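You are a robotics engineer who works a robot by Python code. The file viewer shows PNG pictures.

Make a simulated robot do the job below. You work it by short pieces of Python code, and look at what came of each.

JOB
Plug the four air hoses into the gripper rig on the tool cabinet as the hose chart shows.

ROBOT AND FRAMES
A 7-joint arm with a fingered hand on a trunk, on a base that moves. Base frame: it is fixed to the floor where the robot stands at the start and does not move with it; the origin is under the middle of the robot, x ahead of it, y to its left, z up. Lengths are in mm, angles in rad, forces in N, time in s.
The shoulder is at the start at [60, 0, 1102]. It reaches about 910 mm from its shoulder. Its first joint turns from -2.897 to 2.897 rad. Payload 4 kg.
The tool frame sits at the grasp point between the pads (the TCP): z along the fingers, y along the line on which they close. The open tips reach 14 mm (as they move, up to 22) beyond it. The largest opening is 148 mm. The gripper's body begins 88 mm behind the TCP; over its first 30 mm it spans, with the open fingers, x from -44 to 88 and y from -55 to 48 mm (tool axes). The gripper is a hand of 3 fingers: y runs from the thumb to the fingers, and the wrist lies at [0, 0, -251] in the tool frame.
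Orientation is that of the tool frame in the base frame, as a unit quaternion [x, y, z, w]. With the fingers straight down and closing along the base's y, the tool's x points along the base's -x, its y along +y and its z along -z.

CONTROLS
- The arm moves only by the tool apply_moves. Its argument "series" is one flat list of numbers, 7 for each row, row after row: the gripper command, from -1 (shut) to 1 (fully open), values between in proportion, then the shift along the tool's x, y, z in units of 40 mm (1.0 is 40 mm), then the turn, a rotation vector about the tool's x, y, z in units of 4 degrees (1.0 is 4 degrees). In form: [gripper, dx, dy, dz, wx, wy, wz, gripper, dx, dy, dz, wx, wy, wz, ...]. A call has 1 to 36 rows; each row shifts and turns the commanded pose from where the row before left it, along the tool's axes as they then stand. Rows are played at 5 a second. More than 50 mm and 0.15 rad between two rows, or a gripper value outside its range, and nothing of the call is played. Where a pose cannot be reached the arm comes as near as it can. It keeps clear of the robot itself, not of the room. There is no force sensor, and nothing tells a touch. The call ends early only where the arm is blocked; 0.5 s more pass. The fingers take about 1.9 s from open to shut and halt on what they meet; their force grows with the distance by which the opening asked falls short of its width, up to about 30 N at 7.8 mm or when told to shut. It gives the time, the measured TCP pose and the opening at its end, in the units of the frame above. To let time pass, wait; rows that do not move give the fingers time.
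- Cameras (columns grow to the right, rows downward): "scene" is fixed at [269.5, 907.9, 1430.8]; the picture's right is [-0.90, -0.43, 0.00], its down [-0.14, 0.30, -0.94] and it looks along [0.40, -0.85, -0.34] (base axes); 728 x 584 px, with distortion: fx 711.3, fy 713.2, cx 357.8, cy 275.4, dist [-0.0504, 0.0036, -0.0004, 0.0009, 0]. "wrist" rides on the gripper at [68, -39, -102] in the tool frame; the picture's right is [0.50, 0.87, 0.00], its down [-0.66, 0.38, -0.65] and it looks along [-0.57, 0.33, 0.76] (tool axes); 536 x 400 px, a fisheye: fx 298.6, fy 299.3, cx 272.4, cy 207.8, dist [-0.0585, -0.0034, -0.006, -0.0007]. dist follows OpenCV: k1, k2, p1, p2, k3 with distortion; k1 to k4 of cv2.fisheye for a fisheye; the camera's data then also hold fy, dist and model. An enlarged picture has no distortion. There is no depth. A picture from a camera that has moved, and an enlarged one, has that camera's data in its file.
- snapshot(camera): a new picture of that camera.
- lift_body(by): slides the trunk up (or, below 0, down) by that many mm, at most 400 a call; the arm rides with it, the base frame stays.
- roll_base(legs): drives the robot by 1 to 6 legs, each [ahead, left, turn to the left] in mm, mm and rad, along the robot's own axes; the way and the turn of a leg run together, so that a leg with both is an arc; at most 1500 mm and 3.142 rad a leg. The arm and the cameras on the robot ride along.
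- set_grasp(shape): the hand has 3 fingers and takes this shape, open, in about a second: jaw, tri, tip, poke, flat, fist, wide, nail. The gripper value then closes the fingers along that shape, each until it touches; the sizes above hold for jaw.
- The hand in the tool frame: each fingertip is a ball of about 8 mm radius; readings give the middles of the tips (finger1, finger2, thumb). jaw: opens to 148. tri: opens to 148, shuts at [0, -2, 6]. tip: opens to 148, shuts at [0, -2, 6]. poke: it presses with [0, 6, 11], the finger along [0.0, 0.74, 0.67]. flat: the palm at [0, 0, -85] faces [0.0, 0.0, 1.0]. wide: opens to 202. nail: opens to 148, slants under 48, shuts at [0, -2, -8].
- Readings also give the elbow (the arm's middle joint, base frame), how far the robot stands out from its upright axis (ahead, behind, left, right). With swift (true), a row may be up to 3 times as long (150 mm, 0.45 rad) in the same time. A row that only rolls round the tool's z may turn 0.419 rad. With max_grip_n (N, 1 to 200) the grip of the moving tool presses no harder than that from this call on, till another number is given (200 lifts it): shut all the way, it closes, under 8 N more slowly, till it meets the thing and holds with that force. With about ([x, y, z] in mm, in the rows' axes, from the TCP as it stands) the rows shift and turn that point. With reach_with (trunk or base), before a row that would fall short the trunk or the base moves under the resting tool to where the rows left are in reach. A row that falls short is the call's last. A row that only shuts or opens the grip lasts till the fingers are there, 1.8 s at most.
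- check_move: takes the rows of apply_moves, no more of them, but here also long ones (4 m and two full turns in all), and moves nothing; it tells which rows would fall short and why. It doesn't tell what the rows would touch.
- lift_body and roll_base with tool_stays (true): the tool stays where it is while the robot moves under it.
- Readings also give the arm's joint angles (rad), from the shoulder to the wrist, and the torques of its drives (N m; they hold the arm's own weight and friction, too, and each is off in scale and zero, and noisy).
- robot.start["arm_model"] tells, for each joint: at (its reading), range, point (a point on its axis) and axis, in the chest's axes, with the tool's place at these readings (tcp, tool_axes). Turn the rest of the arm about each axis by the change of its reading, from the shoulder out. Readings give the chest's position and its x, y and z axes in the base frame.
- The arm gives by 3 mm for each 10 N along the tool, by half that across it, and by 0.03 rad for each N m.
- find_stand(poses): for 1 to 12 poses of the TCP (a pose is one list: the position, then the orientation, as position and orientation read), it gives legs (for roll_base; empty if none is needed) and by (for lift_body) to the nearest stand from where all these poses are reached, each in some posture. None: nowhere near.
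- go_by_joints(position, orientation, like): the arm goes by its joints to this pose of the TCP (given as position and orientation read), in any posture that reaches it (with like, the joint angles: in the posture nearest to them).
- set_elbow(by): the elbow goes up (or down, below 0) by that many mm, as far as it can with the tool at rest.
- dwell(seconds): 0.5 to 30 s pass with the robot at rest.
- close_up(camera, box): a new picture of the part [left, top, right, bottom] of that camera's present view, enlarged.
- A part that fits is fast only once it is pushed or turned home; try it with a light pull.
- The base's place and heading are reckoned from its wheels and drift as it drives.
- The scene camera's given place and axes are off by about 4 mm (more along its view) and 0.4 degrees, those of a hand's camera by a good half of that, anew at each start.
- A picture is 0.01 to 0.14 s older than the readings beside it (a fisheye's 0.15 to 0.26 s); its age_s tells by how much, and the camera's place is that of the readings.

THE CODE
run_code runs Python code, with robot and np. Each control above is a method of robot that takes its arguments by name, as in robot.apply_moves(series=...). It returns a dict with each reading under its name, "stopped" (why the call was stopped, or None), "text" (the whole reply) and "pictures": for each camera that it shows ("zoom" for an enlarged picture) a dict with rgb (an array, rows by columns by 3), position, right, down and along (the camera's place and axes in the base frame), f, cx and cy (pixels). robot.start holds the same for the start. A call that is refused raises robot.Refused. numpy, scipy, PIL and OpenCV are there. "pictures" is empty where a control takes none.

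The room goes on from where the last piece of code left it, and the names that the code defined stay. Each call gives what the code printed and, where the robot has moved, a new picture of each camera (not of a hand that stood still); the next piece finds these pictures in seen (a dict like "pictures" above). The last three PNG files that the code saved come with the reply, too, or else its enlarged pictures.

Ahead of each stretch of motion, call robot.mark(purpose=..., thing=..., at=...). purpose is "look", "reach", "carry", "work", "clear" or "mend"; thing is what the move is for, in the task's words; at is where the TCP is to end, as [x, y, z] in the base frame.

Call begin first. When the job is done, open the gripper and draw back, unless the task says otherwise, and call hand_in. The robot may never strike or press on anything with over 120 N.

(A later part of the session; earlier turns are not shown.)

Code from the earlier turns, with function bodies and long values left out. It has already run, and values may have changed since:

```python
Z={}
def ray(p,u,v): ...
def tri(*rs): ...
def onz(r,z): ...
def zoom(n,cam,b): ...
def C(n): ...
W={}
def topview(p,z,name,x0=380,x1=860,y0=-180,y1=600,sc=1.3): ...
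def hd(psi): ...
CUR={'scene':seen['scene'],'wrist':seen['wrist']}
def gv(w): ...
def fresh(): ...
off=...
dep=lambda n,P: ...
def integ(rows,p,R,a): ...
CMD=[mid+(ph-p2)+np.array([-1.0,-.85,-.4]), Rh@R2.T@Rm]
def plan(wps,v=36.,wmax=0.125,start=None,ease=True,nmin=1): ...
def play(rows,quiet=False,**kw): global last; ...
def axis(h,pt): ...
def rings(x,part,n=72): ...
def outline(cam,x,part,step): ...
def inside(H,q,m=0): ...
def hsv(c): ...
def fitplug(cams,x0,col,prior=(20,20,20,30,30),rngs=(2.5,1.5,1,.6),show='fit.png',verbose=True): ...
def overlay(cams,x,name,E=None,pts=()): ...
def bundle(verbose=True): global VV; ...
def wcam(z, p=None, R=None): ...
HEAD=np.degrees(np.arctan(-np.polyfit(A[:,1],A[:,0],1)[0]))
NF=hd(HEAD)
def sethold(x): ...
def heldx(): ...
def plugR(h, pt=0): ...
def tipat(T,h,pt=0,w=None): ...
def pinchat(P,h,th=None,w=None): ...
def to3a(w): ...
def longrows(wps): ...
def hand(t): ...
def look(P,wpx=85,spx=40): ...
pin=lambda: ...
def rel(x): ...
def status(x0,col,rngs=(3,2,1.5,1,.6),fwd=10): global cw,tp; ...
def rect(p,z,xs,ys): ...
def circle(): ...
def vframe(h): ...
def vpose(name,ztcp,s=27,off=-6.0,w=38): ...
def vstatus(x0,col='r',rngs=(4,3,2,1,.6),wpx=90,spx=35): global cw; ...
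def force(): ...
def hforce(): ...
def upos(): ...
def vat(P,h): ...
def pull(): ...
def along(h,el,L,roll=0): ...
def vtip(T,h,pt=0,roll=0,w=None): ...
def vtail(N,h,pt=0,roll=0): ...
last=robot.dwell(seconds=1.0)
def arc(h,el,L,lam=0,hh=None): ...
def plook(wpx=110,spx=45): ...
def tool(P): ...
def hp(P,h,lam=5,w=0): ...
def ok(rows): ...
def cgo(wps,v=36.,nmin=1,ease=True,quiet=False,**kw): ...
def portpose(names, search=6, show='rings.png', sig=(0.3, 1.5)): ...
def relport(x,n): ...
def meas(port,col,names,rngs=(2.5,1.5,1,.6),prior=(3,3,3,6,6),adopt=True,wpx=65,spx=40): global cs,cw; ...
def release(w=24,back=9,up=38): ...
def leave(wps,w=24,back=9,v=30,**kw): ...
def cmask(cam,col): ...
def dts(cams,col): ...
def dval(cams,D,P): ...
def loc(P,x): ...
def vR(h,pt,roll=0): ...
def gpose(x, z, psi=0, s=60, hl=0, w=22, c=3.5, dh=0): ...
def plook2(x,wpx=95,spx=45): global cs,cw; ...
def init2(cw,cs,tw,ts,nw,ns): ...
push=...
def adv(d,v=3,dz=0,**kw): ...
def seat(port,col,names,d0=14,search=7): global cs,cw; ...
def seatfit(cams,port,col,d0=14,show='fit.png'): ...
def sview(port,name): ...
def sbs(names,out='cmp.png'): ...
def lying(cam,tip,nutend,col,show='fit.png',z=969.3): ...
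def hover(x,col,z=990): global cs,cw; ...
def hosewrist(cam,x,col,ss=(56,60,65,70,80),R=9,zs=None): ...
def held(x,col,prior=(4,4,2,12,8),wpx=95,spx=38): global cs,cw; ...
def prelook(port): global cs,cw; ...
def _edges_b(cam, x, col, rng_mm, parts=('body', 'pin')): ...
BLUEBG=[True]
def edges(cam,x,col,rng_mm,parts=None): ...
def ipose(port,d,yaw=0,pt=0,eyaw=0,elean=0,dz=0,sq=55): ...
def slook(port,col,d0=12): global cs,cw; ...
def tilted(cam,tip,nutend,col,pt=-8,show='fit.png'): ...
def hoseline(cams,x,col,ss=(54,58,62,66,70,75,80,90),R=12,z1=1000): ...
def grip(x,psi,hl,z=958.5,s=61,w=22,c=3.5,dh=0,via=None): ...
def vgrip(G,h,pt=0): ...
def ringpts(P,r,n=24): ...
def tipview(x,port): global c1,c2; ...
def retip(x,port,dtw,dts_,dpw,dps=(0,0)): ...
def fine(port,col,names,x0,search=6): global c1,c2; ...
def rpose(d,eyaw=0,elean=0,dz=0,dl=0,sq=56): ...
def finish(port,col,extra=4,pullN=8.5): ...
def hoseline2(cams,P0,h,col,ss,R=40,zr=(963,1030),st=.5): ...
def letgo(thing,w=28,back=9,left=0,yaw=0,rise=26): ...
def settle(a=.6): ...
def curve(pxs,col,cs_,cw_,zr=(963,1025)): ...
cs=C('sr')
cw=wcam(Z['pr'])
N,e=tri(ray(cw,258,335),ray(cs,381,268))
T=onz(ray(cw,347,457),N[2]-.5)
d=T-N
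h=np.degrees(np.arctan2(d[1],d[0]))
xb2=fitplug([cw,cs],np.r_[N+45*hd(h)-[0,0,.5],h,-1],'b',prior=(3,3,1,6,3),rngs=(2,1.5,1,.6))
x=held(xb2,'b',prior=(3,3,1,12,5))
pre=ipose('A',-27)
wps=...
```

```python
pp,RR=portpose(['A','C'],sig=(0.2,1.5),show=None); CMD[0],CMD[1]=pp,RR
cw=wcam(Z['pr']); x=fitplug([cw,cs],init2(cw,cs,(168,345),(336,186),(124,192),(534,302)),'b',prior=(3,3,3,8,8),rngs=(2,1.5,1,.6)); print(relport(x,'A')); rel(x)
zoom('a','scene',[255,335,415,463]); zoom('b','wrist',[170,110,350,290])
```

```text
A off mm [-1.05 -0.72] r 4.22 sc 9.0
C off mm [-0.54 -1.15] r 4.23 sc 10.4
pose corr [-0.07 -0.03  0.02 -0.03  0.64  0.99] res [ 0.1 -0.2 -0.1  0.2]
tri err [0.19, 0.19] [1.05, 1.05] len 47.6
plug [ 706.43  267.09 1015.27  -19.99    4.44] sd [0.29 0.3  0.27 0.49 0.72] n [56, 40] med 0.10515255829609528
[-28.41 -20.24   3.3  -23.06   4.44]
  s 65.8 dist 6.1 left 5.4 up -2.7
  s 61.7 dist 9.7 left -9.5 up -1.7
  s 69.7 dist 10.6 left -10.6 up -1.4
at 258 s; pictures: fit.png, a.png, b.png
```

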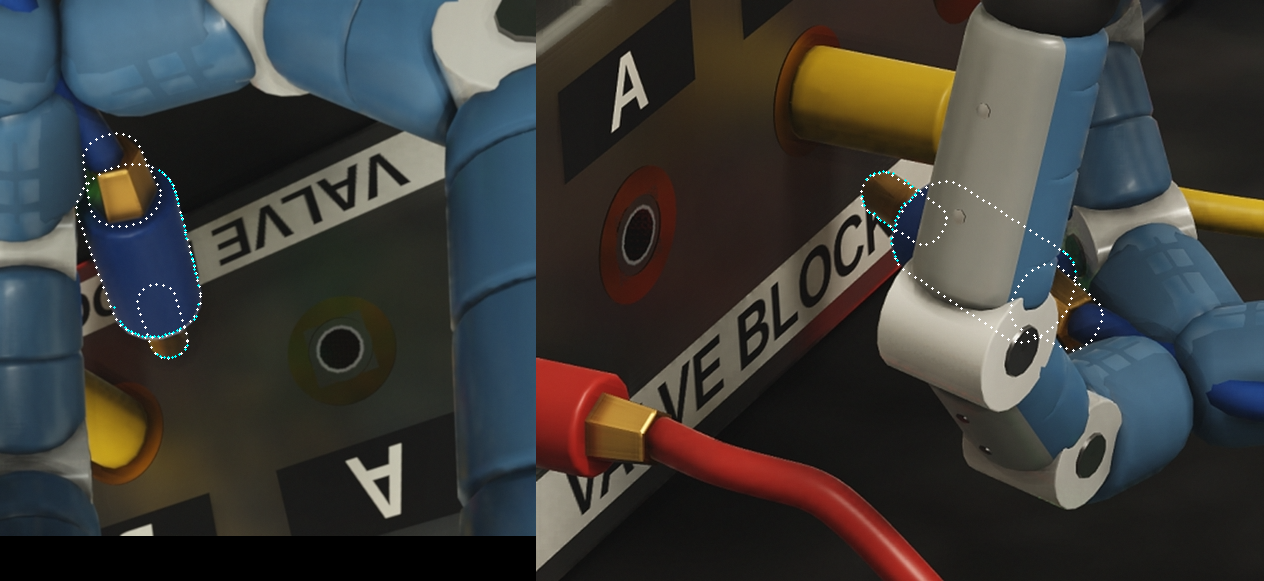

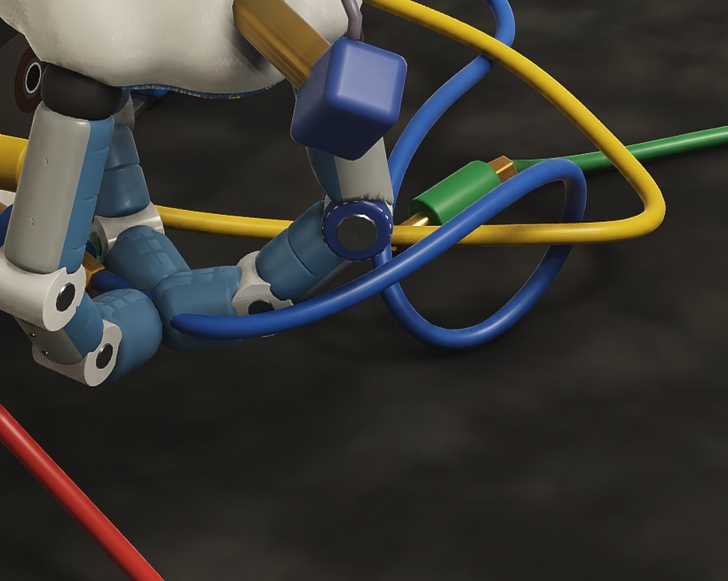

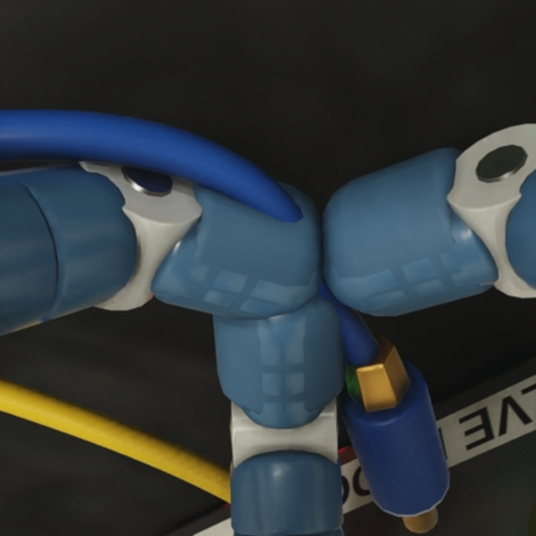

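```python
sethold(x); cgo([ipose('A',-9,-4,3)],v=10,nmin=4,quiet=True); print(last['fingertips'],pull())
x=meas('A','b',['C'],rngs=(5,4,3,2,1,.6),spx=30,prior=(5,5,5,10,10))
```

```text
held tip [-42.41  50.09 -10.87] axis [-0.71  0.7   0.01]
[[8.0, 7.5, -8.5], [-5.4, -0.2, -10.0], [0.6, -4.9, -9.9]] [-0.46  0.03]
C off mm [4.01 0.4 ] r 4.17 sc 11.2
pose corr [ 0.02 -0.02 -0.23 -1.57 -2.3   0.12] res [-0.6 -0.1]
plug [ 726.47  285.27 1008.97   -1.13    1.79] sd [0.19 0.21 0.22 0.43 0.57] n [55, 47] med 0.07257974279526694
rel port (fwd,left,up,yaw,pitch) [-7.43 -3.16 -3.01 -4.2   1.79]
  s 68.9 dist 5.9 left 5.8 up -1.1
  s 64.9 dist 9.1 left -9.1 up 0.6
  s 72.4 dist 8.2 left -8.2 up 0.2
at 260 s; pictures: scene, wrist, fit.png
```

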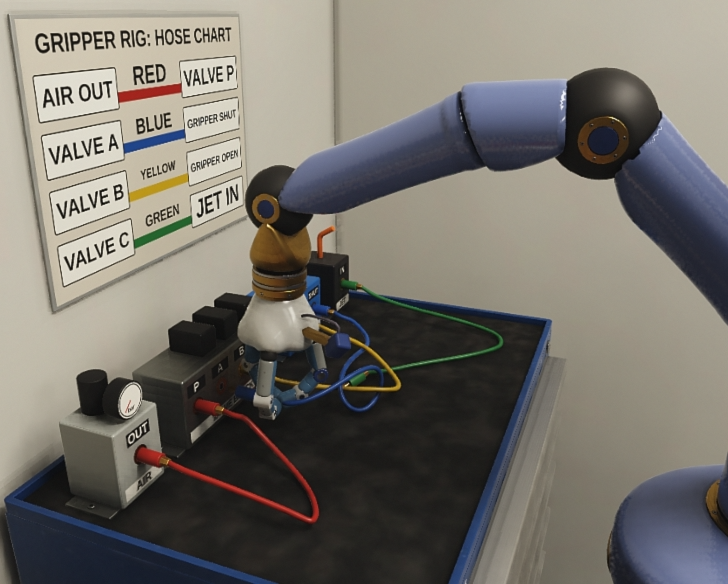

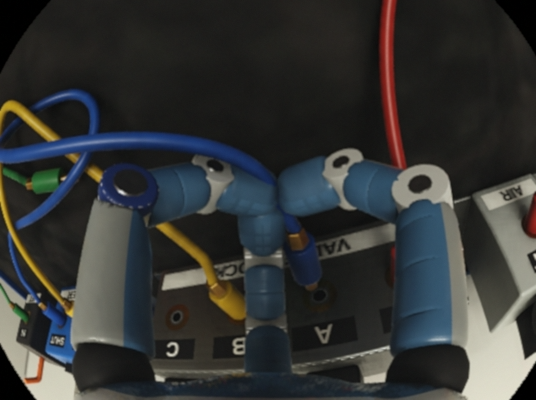

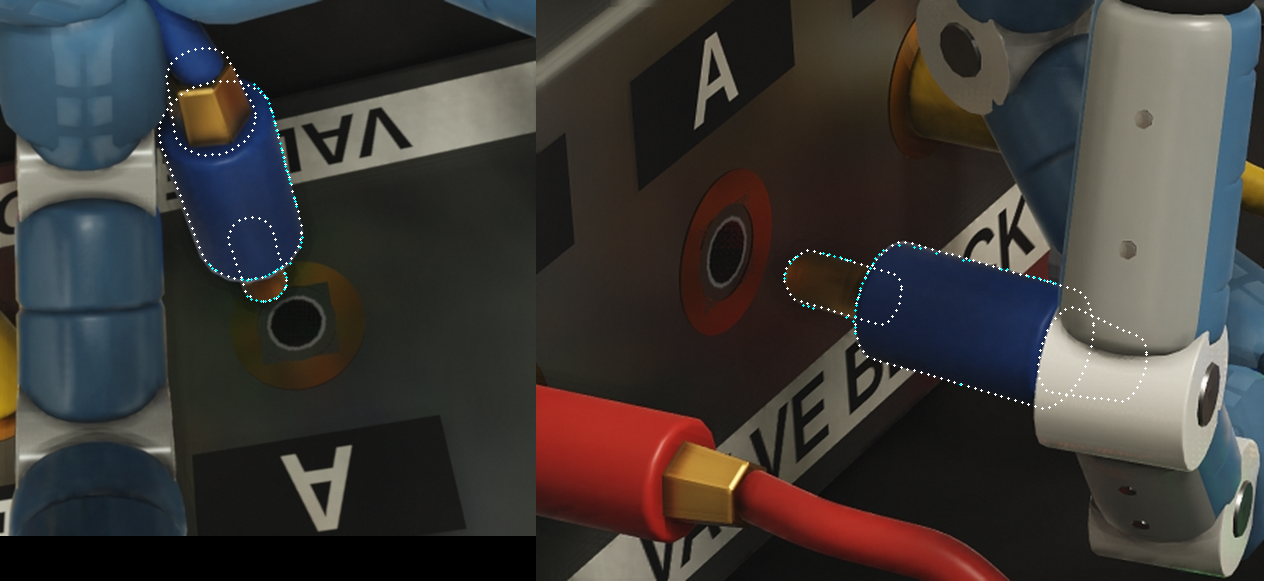

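```python
pp,RR=portpose(['A','C'],sig=(0.25,2),show=None); CMD[0],CMD[1]=pp,RR
cw=wcam(Z['pr']); x=fitplug([cw,cs],x,'b',prior=(3,3,3,8,8),rngs=(2,1.5,1,.6),show=None); print(relport(x,'A')); rel(x); sethold(x)
cgo([ipose('A',-3,-2,2)],v=4,nmin=3,quiet=True); print(last['fingertips'],pull())
x,pp,RR=fine('A','b',['A','C'],heldx(),search=4)
```

```text
A off mm [-0.69 -0.37] r 4.2 sc 8.5
C off mm [0.14 0.03] r 4.17 sc 10.7
pose corr [ 0.15 -0.01 -0.11 -0.8   0.8   0.77] res [ 0.2  0.4 -0.2 -0.4]
plug [ 725.99  285.91 1009.5    -1.21    1.87] sd [0.18 0.2  0.22 0.41 0.58] n [57, 49] med 0.07303353317558027
[-7.87 -2.5  -2.47 -4.29  1.87]
  s 69.2 dist 5.9 left 5.8 up -0.7
  s 65.2 dist 9.1 left -9.1 up 0.9
  s 72.7 dist 8.2 left -8.2 up 0.6
held tip [-45.15  52.18  -7.25] axis [-0.71  0.71  0.03]
[[8.0, 7.5, -8.5], [-5.4, -0.2, -10.0], [0.6, -4.9, -9.9]] [-0.18 -0.22]
A off mm [-1.    1.69] r 4.19 sc 6.3
C off mm [-2.07  2.23] r 4.19 sc 10.5
pose corr [ 0.05  0.02 -0.01  0.48  1.14 -1.91] res [-0.   0.2  0.1 -0.3]
plug [ 729.14  289.79 1011.18    0.75   -0.57] sd [0.19 0.26 0.49 0.53 1.1 ] n [58, 62] med 0.13414287789081503
[-4.52  1.2  -0.79 -2.32 -0.57]
at 260 s; pictures: scene, wrist, fit.png
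```

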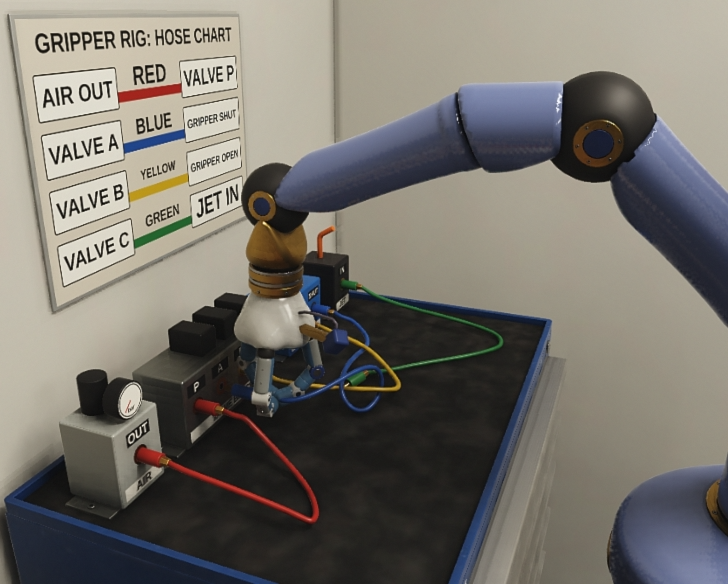

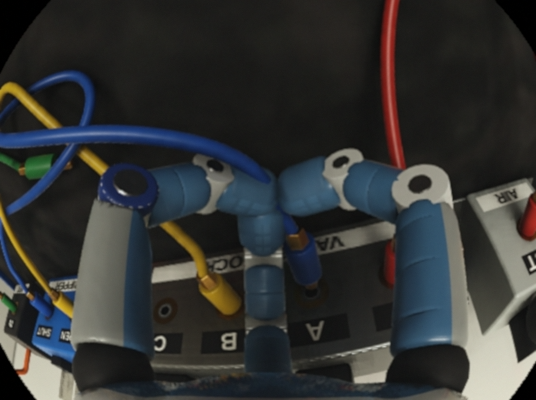

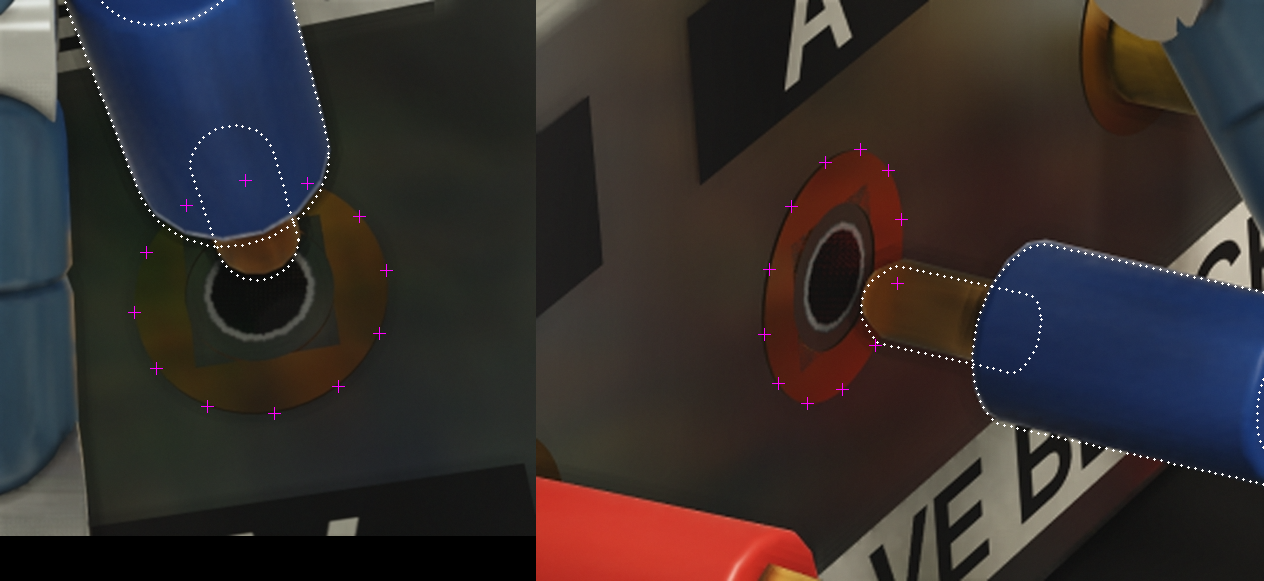

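```python
sethold(x); F0=pull()
robot.mark(purpose='work',thing='blue hose into VALVE A',at=[float(v) for v in ipose('A',14,0,1,-8,7)[0]])
cgo([rpose(3,0,0,0.4,-0.7),rpose(9,0,0,0.4,-0.7)],v=2.5,quiet=True); f=push(); print(f,pull()-F0,last['fingertips'])
x,pp,RR=fine('A','b',['C'],np.r_[W['A']+3.5*NF,HEAD-2,0],search=5)
```

```text
held tip [-43.2   51.86  -6.55] axis [-0.71  0.7   0.07]
1.5 [ 1.01 -1.07] [[8.0, 7.5, -8.5], [-7.1, -0.9, -9.6], [0.2, -6.9, -9.2]]
C off mm [-4.22  1.32] r 4.24 sc 10.0
pose corr [ 0.01  0.01  0.03  1.31  2.75 -1.45] res [ 0.2 -0. ]
plug [ 736.89  289.5  1012.15   -0.71    0.37] sd [0.18 0.27 0.32 0.6  0.76] n [64, 51] med 0.06847399580746712
[ 3.2   0.5   0.18 -3.78  0.37]
at 262 s; pictures: scene, wrist, fit.png
```

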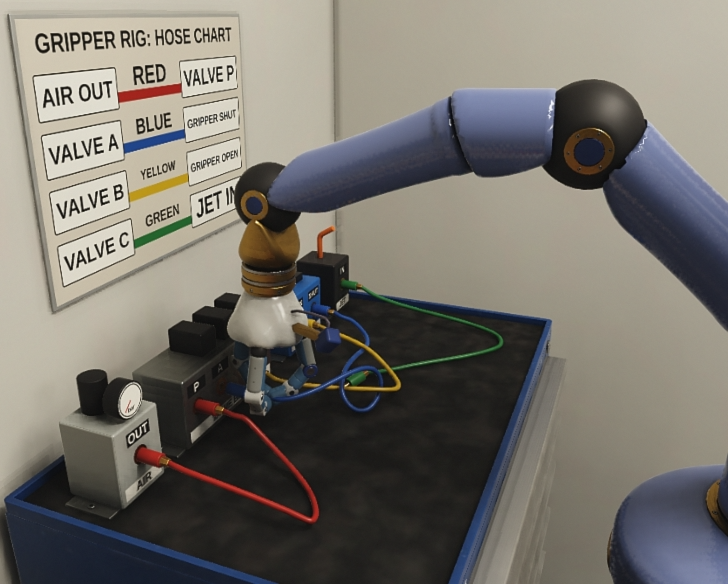

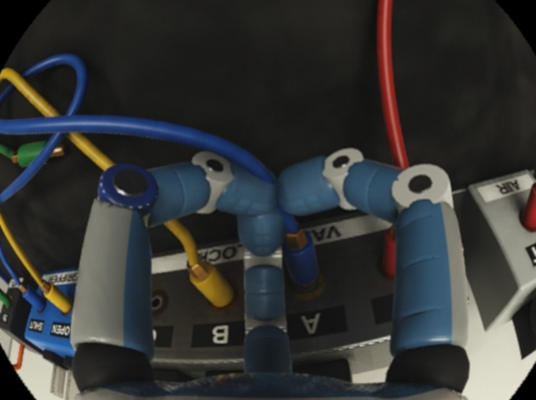

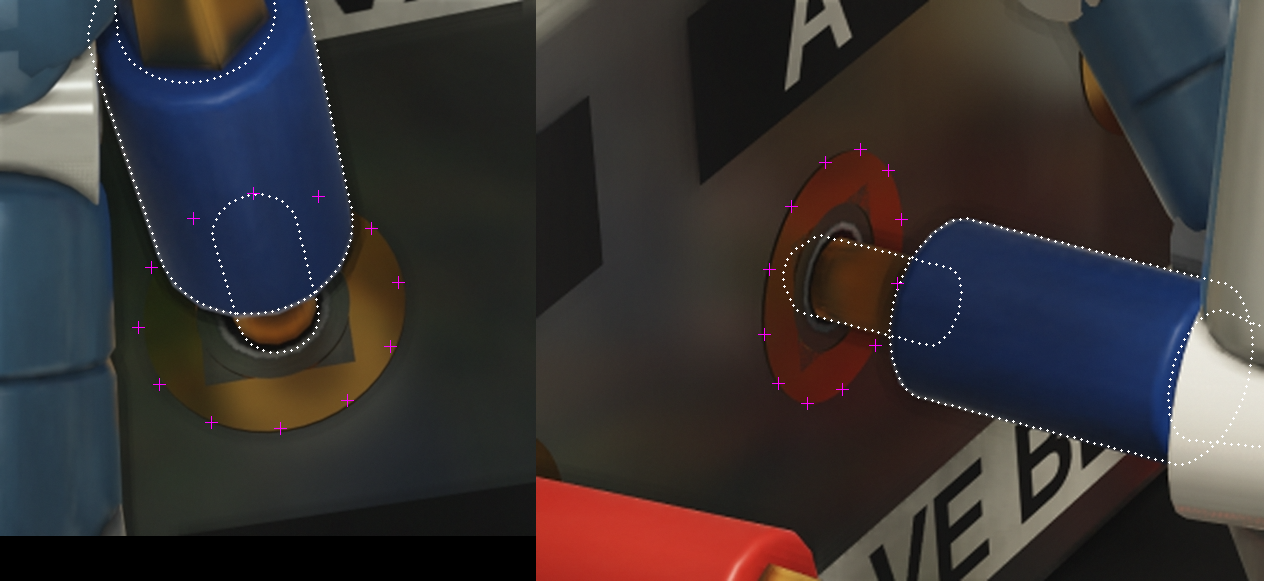

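```python
cgo([rpose(4,-5,3,-0.3,-2,sq=60),rpose(12,-12,7,-0.7,-3,sq=60)],v=2.8,quiet=True); f=push(); print(f,pull()-F0,last['fingertips'])
y,x=slook('A','b',10)
```

```text
10.5 [ 5.95 -8.87] [[7.6, 5.7, -9.6], [-6.2, -1.2, -10.4], [-0.4, -5.4, -10.3]]
A depth 9.66 yaw -0.5 pitch 1.0 off 0.00 -0.01 n [19] med 0.03
at 264 s; pictures: scene, wrist, fit.png
```

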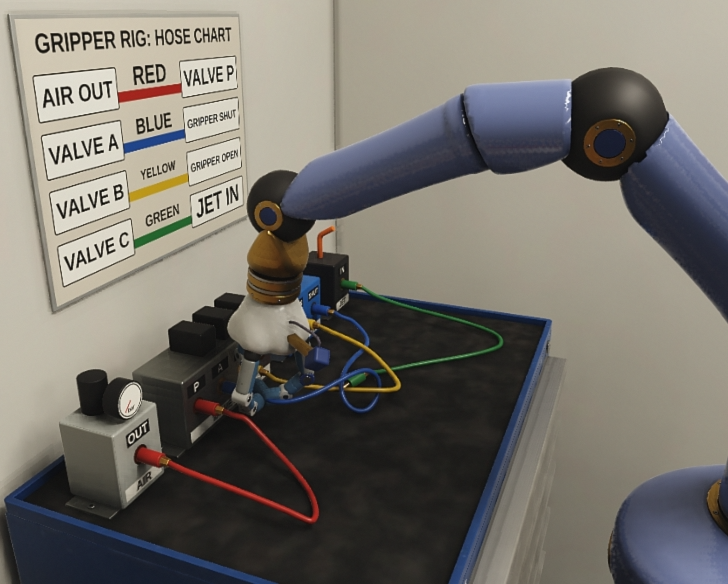

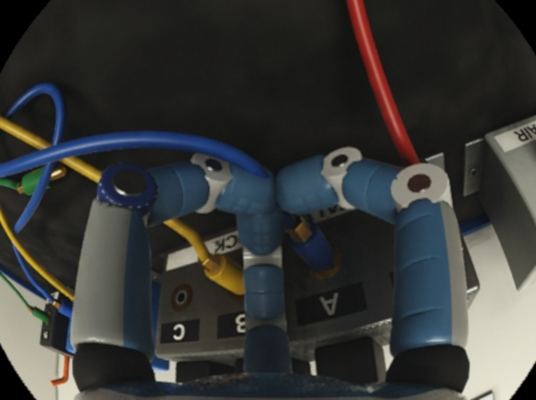

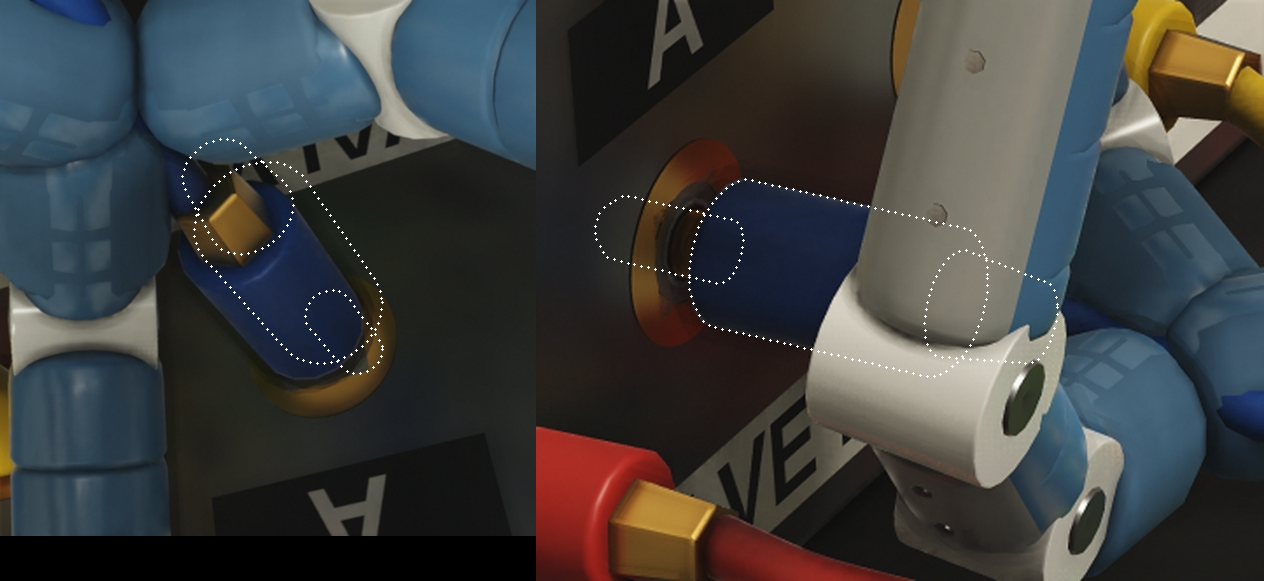

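```python
cgo([rpose(6,-2,1,-0.3,0,sq=60)],v=3,nmin=2,quiet=True); f=push(); print(f,last['fingertips']); fresh(); sview('A','s0'); seatfit([C('s0')],'A','b',d0=13,show=None)
if f<18: f=adv(4)
y,x=slook('A','b',13)
```

```text
11.0 [[7.6, 5.7, -9.6], [-6.2, -1.2, -10.4], [-0.4, -5.4, -10.3]]
A depth 13.00 yaw -0.0 pitch 0.1 off 0.00 -0.00 n [4] med 0.00
adv 4 F 15.4 [  7.8 -13.6] [[7.6, 5.7, -9.6], [-5.9, -2.1, -10.3], [-0.4, -5.4, -10.3]] None
A depth 13.00 yaw -0.0 pitch 0.1 off -0.00 0.00 n [5] med 0.04
at 266 s; pictures: scene, wrist, fit.png
```

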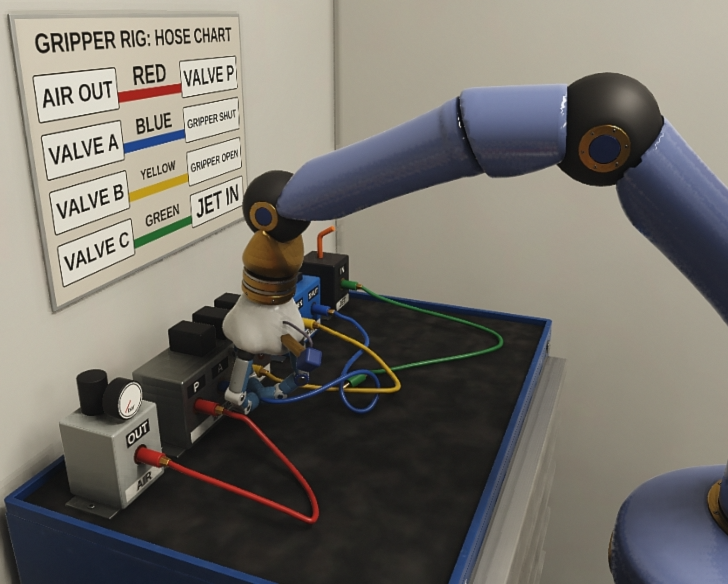

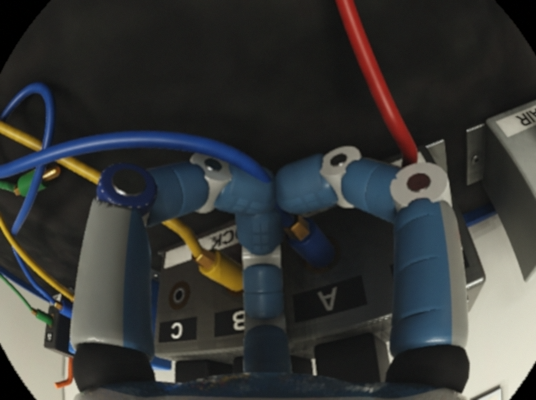

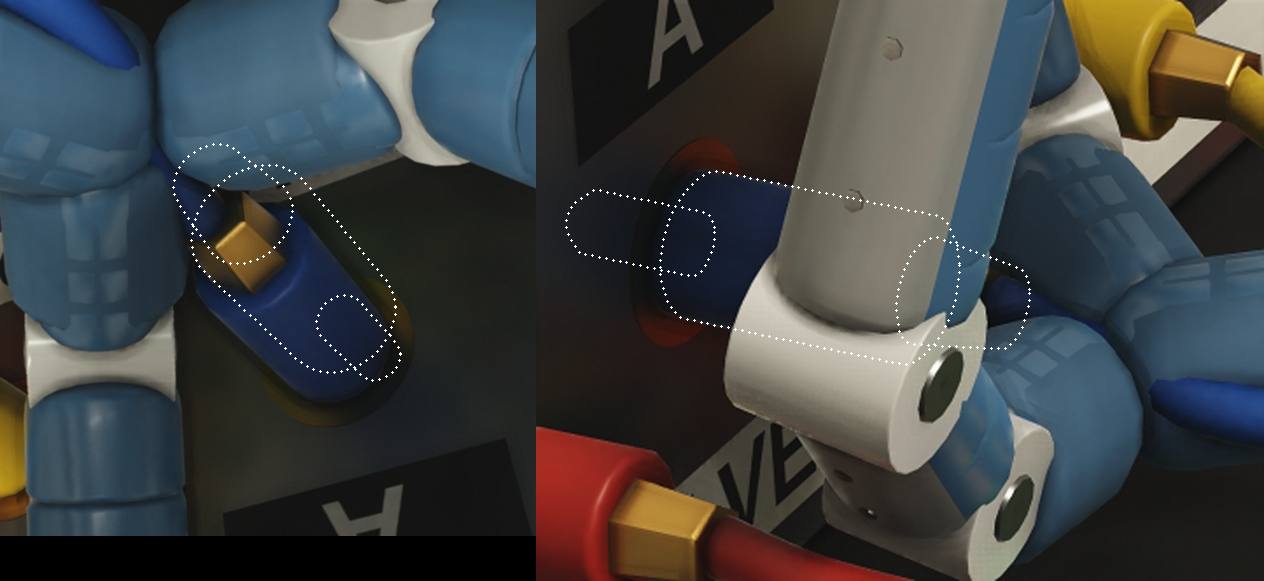

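```python
f=adv(2.5); sview('A','s1')
f=adv(-(f+9)/1.55,v=5); sview('A','s2'); sbs(['s1','s2'])
fresh(); zoom('a','scene',[300,310,480,454]); topview(C(CUR['scene']),966,'top.png')
```

```text
adv 2.5 F 20.3 [ 10.4 -17.9] [[8.0, 4.4, -9.0], [-5.9, -2.1, -10.3], [0.3, -6.4, -9.4]] None
adv -18.903225806451612 F -8.2 [-3.2  7.8] [[8.3, 6.8, -8.7], [-5.8, -1.6, -9.8], [-0.7, -6.1, -10.1]] None
at 268 s; pictures: scene, wrist, cmp.png, a.png, top.png
```

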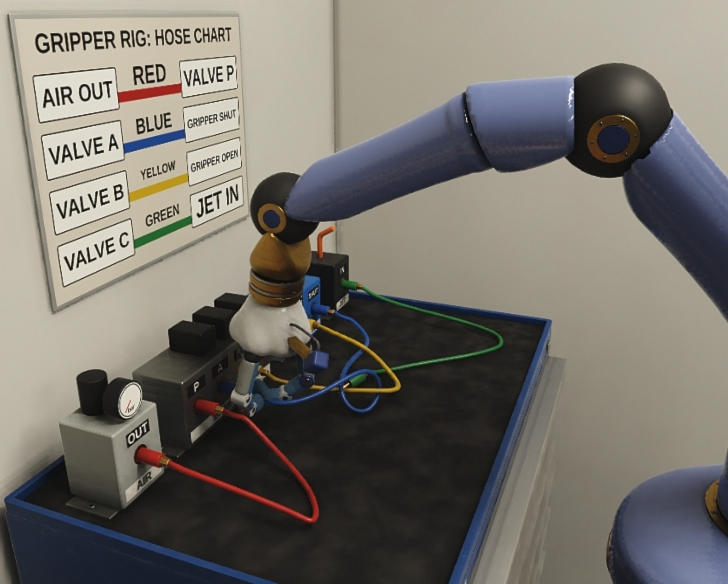

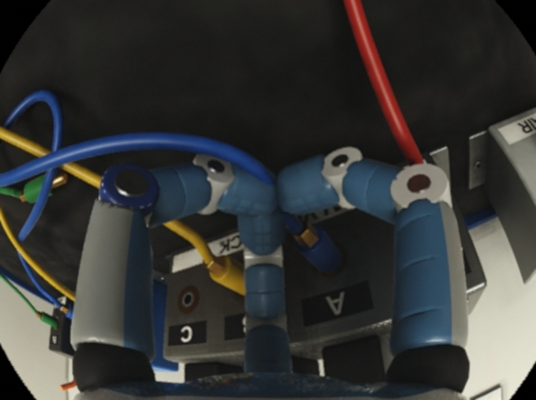

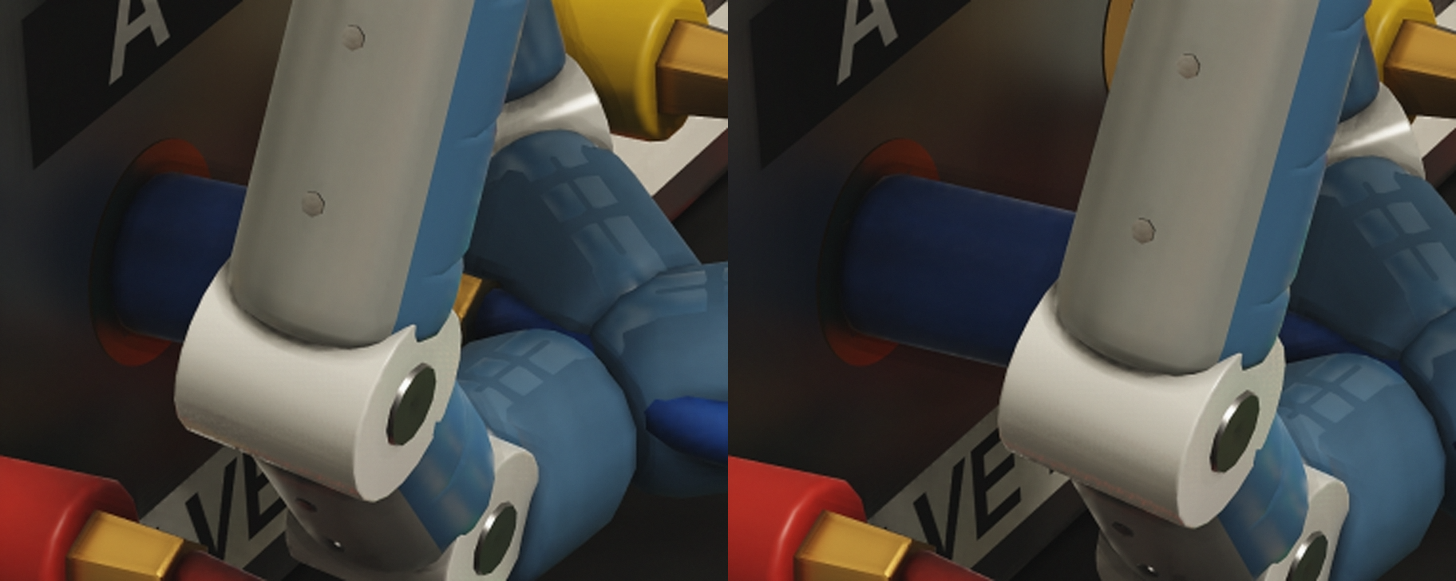

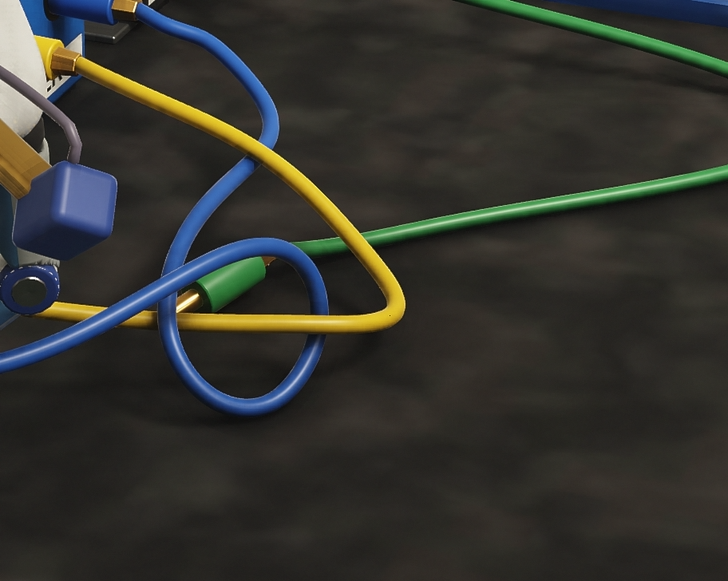

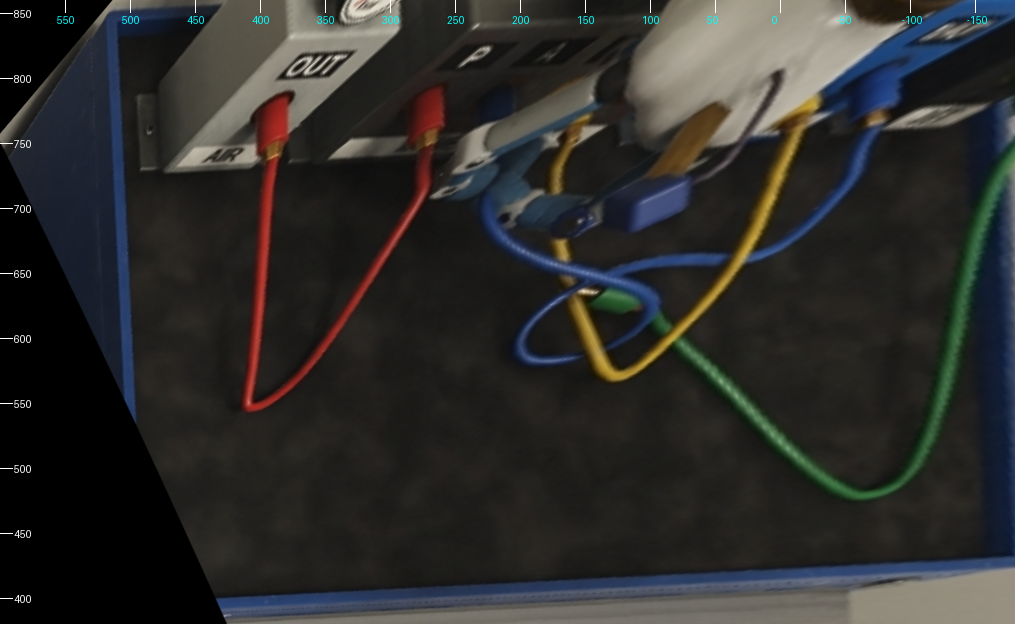

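```python
sa=C('a'); L=np.array([onz(ray(sa,*uv),965.3) for uv in [(385,236),(440,225),(500,214),(560,203),(620,193),(700,178)]]); print(L.round(1))
xg2=lying(sa,(182,303),(272,258),'g',show=None)
def legpt(L,P0,d):
    # the point on the leg d mm behind the nut, and the leg's heading there
    Q=np.vstack([P0,L])[:,:2]; s=np.r_[0,np.cumsum(np.linalg.norm(np.diff(Q,axis=0),axis=1))]
    f=lambda t:np.array([np.interp(t,s,Q[:,0]),np.interp(t,s,Q[:,1])]); v=f(d-15)-f(d+15); return f(d),np.degrees(np.arctan2(v[1],v[0]))
Pn=xg2[:3]-49.5*hd(xg2[3]); G,h=legpt(L,Pn,75); print(Pn,G,h)
def lpose(G,h,z,w=21,c=3.5): return (np.r_[G,z]-c*hd(h+90),vframe(h-60),w)
up=letgo('blue hose at VALVE A',26,12,-5,10,rise=34)
robot.mark(purpose='reach',thing='green hose, second plug',at=[float(v) for v in lpose(G,h,959)[0]])
cgo([up,hp([635,240,1068],-42,-4,23),hp([580,100,1050],-20,0,21),lpose(G,h,990)],v=32)
look(np.r_[G,966],wpx=110,spx=45); cw=wcam(Z['pr']); cs=C('sr'); overlay([cw,cs],xg2,'fit.png',pts=np.vstack([CMD[0]+np.array(last['fingertips'])@CMD[1].T-[0,0,31],np.r_[G,965.3]]))
```

```text
[[593.3  75.7 965.3]
 [578.9  60.  965.3]
 [562.6  43.3 965.3]
 [546.1  26.3 965.3]
 [529.    9.9 965.3]
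 [506.3 -13.8 965.3]]
plug [626.89 159.36 969.3   89.39  -0.02] sd [0.42 1.02 0.3  0.84 0.59] n [33] med 0.3984298944481484
[626.36 109.86 969.3 ] [574.59  55.6 ] 46.24826569592648
open 26.3 [[18.0, 11.2, -8.4], [-17.2, 10.1, -8.1], [0.1, -21.8, -6.8]]
t 272.6 stopped None tcp [581.5  52.  988.4] pinch [583.66  61.27 982.44] head -103.21 lean 0.26 roll 0.14 w 20.8
  tips [[16.2, 9.0, -7.7], [-16.2, 8.6, -7.5], [-0.3, -19.2, -7.7]] 
  q [0.051, 0.525, -0.265, 1.613, 0.155, 1.03, -1.705] elbow [304.0, 152.1, 1377.4] 
  tq [-0.5, -14.13, -1.25, -5.41, -0.1, -0.04, 0.06]
  meas-cmd [ 4.38 -1.18 -1.6 ] [0.24 0.09 0.54] fk-cmd [ 3.93 -0.62 -2.21] chest [45.8, 171.5, 1101.2]
at 273 s; pictures: scene, wrist, fit.png
```

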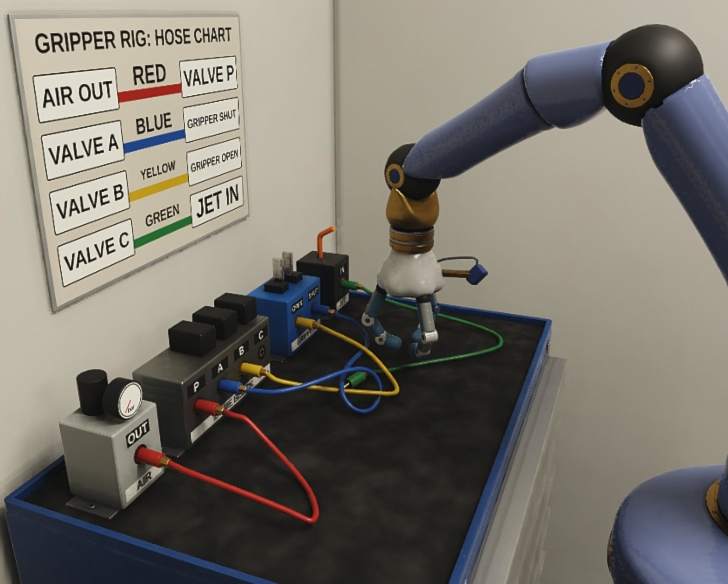

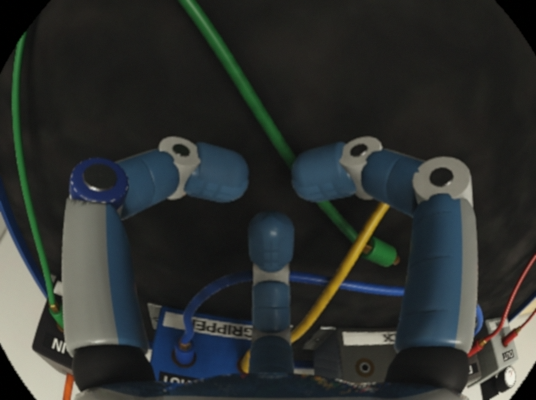

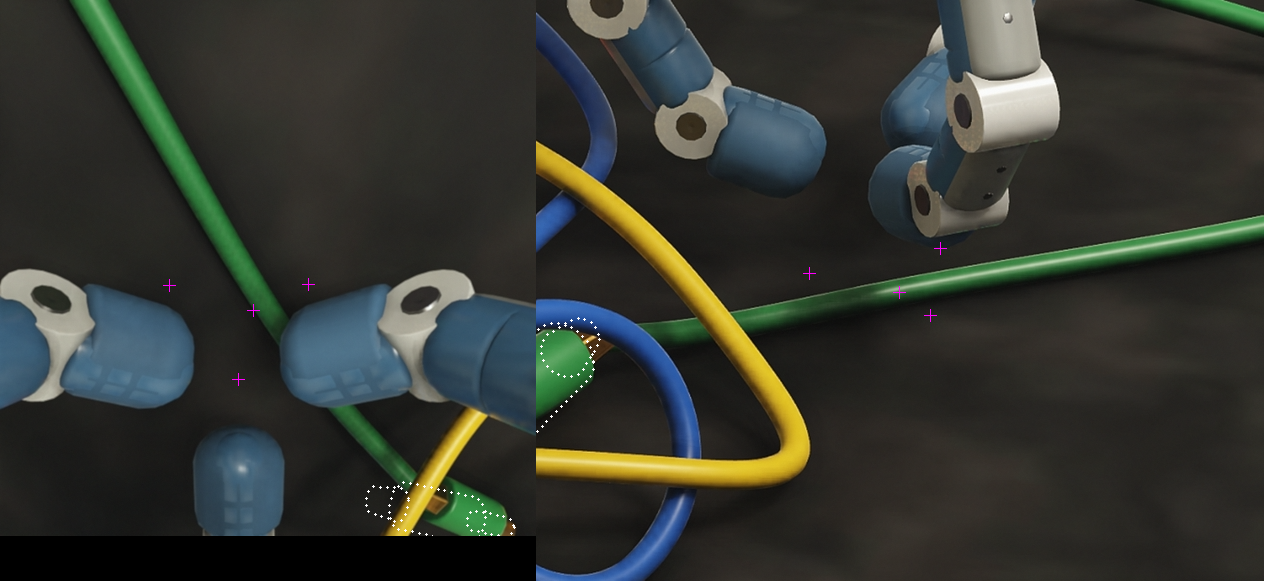

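```python
settle(1.0); cw=wcam(Z['pr'])
xx=np.r_[G+60*hd(h),965.3,h,0]; hl=hosewrist(cw,xx,'g',ss=(40,50,60,70),zs=965.3); print(hl)
off=hl[:,1].mean()
if abs(off)<4:
    G=G+off*hd(h+90)
    robot.mark(purpose='mend',thing='green hose, second plug under the other hoses',at=[522.,15.,962.])
    cgo([lpose(G,h,972),lpose(G,h,959)],v=12,quiet=True); print(last['position'],last['fingertips'],last['joint torques'])
    play([[-1,0,0,0,0,0,0]]*2,max_grip_n=10,quiet=True); print(last['grip_width'],last['fingertips'])
    a=lpose(G+[-12,-13],h+1,962,w=0); b=lpose(np.array([538.,17.]),h+12,962,w=0); c=lpose(np.array([522.,12.]),72,960.5,w=0)
    cgo([a,b,c],v=14)
fresh(); zoom('a','scene',[330,290,530,450])
```

```text
Traceback (most recent call last):
  File "code176", line 2, in <module>
    xx=np.r_[G+60*hd(h),965.3,h,0]; hl=hosewrist(cw,xx,'g',ss=(40,50,60,70),zs=965.3); print(hl)
             ~^~~~~~~~~
ValueError: operands could not be broadcast together with shapes (2,) (3,)
at 273 s; pictures: none, as the robot has not moved
```

```python
xx=np.r_[G+60*hd(h)[:2],965.3,h,0]; hl=hosewrist(cw,xx,'g',ss=(40,50,60,70),zs=965.3); print(hl)
def lpose(G,h,z,w=21,c=3.5): return (np.r_[G[:2],z]-c*hd(h+90),vframe(h-60),w)
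off=hl[:,1].mean()
if abs(off)<4:
    G=G+off*hd(h+90)[:2]
    robot.mark(purpose='mend',thing='green hose, second plug under the other hoses',at=[522.,15.,962.])
    cgo([lpose(G,h,972),lpose(G,h,959)],v=12,quiet=True); print(last['position'],last['fingertips'],last['joint torques'])
    play([[-1,0,0,0,0,0,0]]*2,max_grip_n=10,quiet=True); print(last['grip_width'],last['fingertips'])
    a=lpose(G+[-12,-13],h+1,962,w=0); b=lpose(np.array([538.,17.]),h+12,962,w=0); c=lpose(np.array([522.,12.]),72,960.5,w=0)
    cgo([a,b,c],v=14)
fresh(); zoom('a','scene',[330,290,530,450])
```

```text
[[ 40.    -3.2  965.3   -6.02]
 [ 50.    -1.2  965.3    0.99]
 [ 60.     0.2  965.3    2.91]
 [ 70.     0.2  965.3    2.9 ]]
[578.8, 51.5, 960.8] [[16.2, 9.0, -7.7], [-16.2, 8.6, -7.5], [-0.3, -19.2, -7.7]] [-0.19, -12.72, -0.79, -4.44, -0.07, 0.12, 0.04]
3.8 [[10.2, 5.8, -7.4], [-9.5, 4.8, -6.3], [-0.5, -10.9, -6.6]]
t 276.9 stopped None tcp [525.9  11.2 961. ] pinch [523.87  20.46 954.96] head -77.6 lean 0.26 roll -0.09 w 1.6
  tips [[9.8, 5.8, -7.1], [-9.1, 5.6, -6.3], [0.2, -9.5, -8.2]] 
  q [0.229, 0.443, -0.168, 1.831, 0.089, 0.871, -2.225] elbow [277.7, 126.2, 1388.5] 
  tq [-0.11, -12.5, -0.24, -4.42, -0.07, 0.15, -0.01]
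  meas-cmd [0.57 0.28 0.5 ] [-0.22 -0.14  0.4 ] fk-cmd [-0.87 -0.14  0.28] chest [46.3, 171.0, 1102.0]
at 277 s; pictures: scene, wrist, a.png
```

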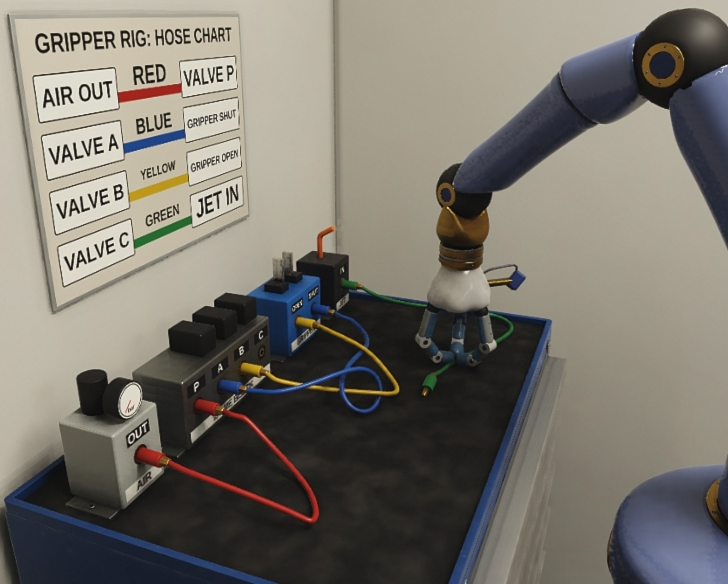

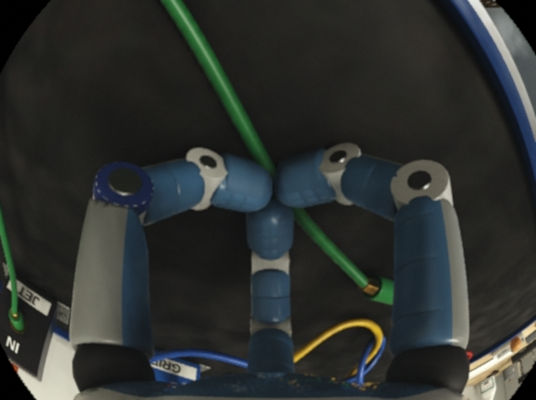

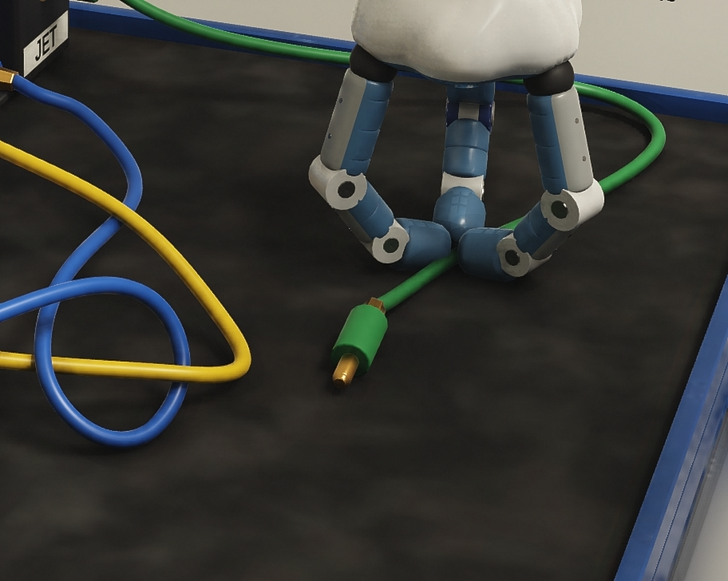

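```python
sa=C('a'); xg2=lying(sa,(340,382),(378,300),'g',show=None)
Pn=xg2[:3]-49.5*hd(xg2[3]); v=Pn[:2]-np.array([522.,12.]); hh=np.degrees(np.arctan2(v[1],v[0])); G2=Pn[:2]-15*hd(hh)[:2]; print(Pn,hh,G2)
robot.mark(purpose='reach',thing='green hose, second plug',at=[float(v) for v in lpose(G2,hh+4,959)[0]])
play([[gv(21),0,0,0,0,0,0]],quiet=True); print(last['grip_width'])
cgo([lpose(G2,hh+4,961)],v=14)
look(np.r_[Pn[:2],967],wpx=95,spx=38); cw=wcam(Z['pr']); cs=C('sr'); overlay([cw,cs],xg2,'fit.png',pts=CMD[0]+np.array(last['fingertips'])@CMD[1].T)
```

```text
plug [529.88 133.78 969.29  95.73  -3.43] sd [0.35 1.62 0.3  0.63 1.49] n [56] med 0.06985838186596668
[534.82  84.53 969.29] 79.97231815478062 [532.21  69.76]
21.6
t 279.4 stopped None tcp [534.3  70.5 961.1] pinch [530.37  79.15 955.1 ] head -65.51 lean 0.11 roll -0.11 w 22.0
  tips [[15.1, 9.1, -8.2], [-15.8, 9.6, -8.5], [-0.5, -19.3, -8.3]] 
  q [0.154, 0.421, -0.093, 1.864, 0.047, 0.859, -2.269] elbow [272.0, 142.7, 1393.6] 
  tq [0.36, -12.29, -0.2, -5.36, 0.05, 0.06, -0.01]
  meas-cmd [-1.39  1.11  0.1 ] [ 0.02 -0.11  0.51] fk-cmd [-2.35  1.12 -0.89] chest [46.2, 171.2, 1102.0]
at 279 s; pictures: scene, wrist, fit.png
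```

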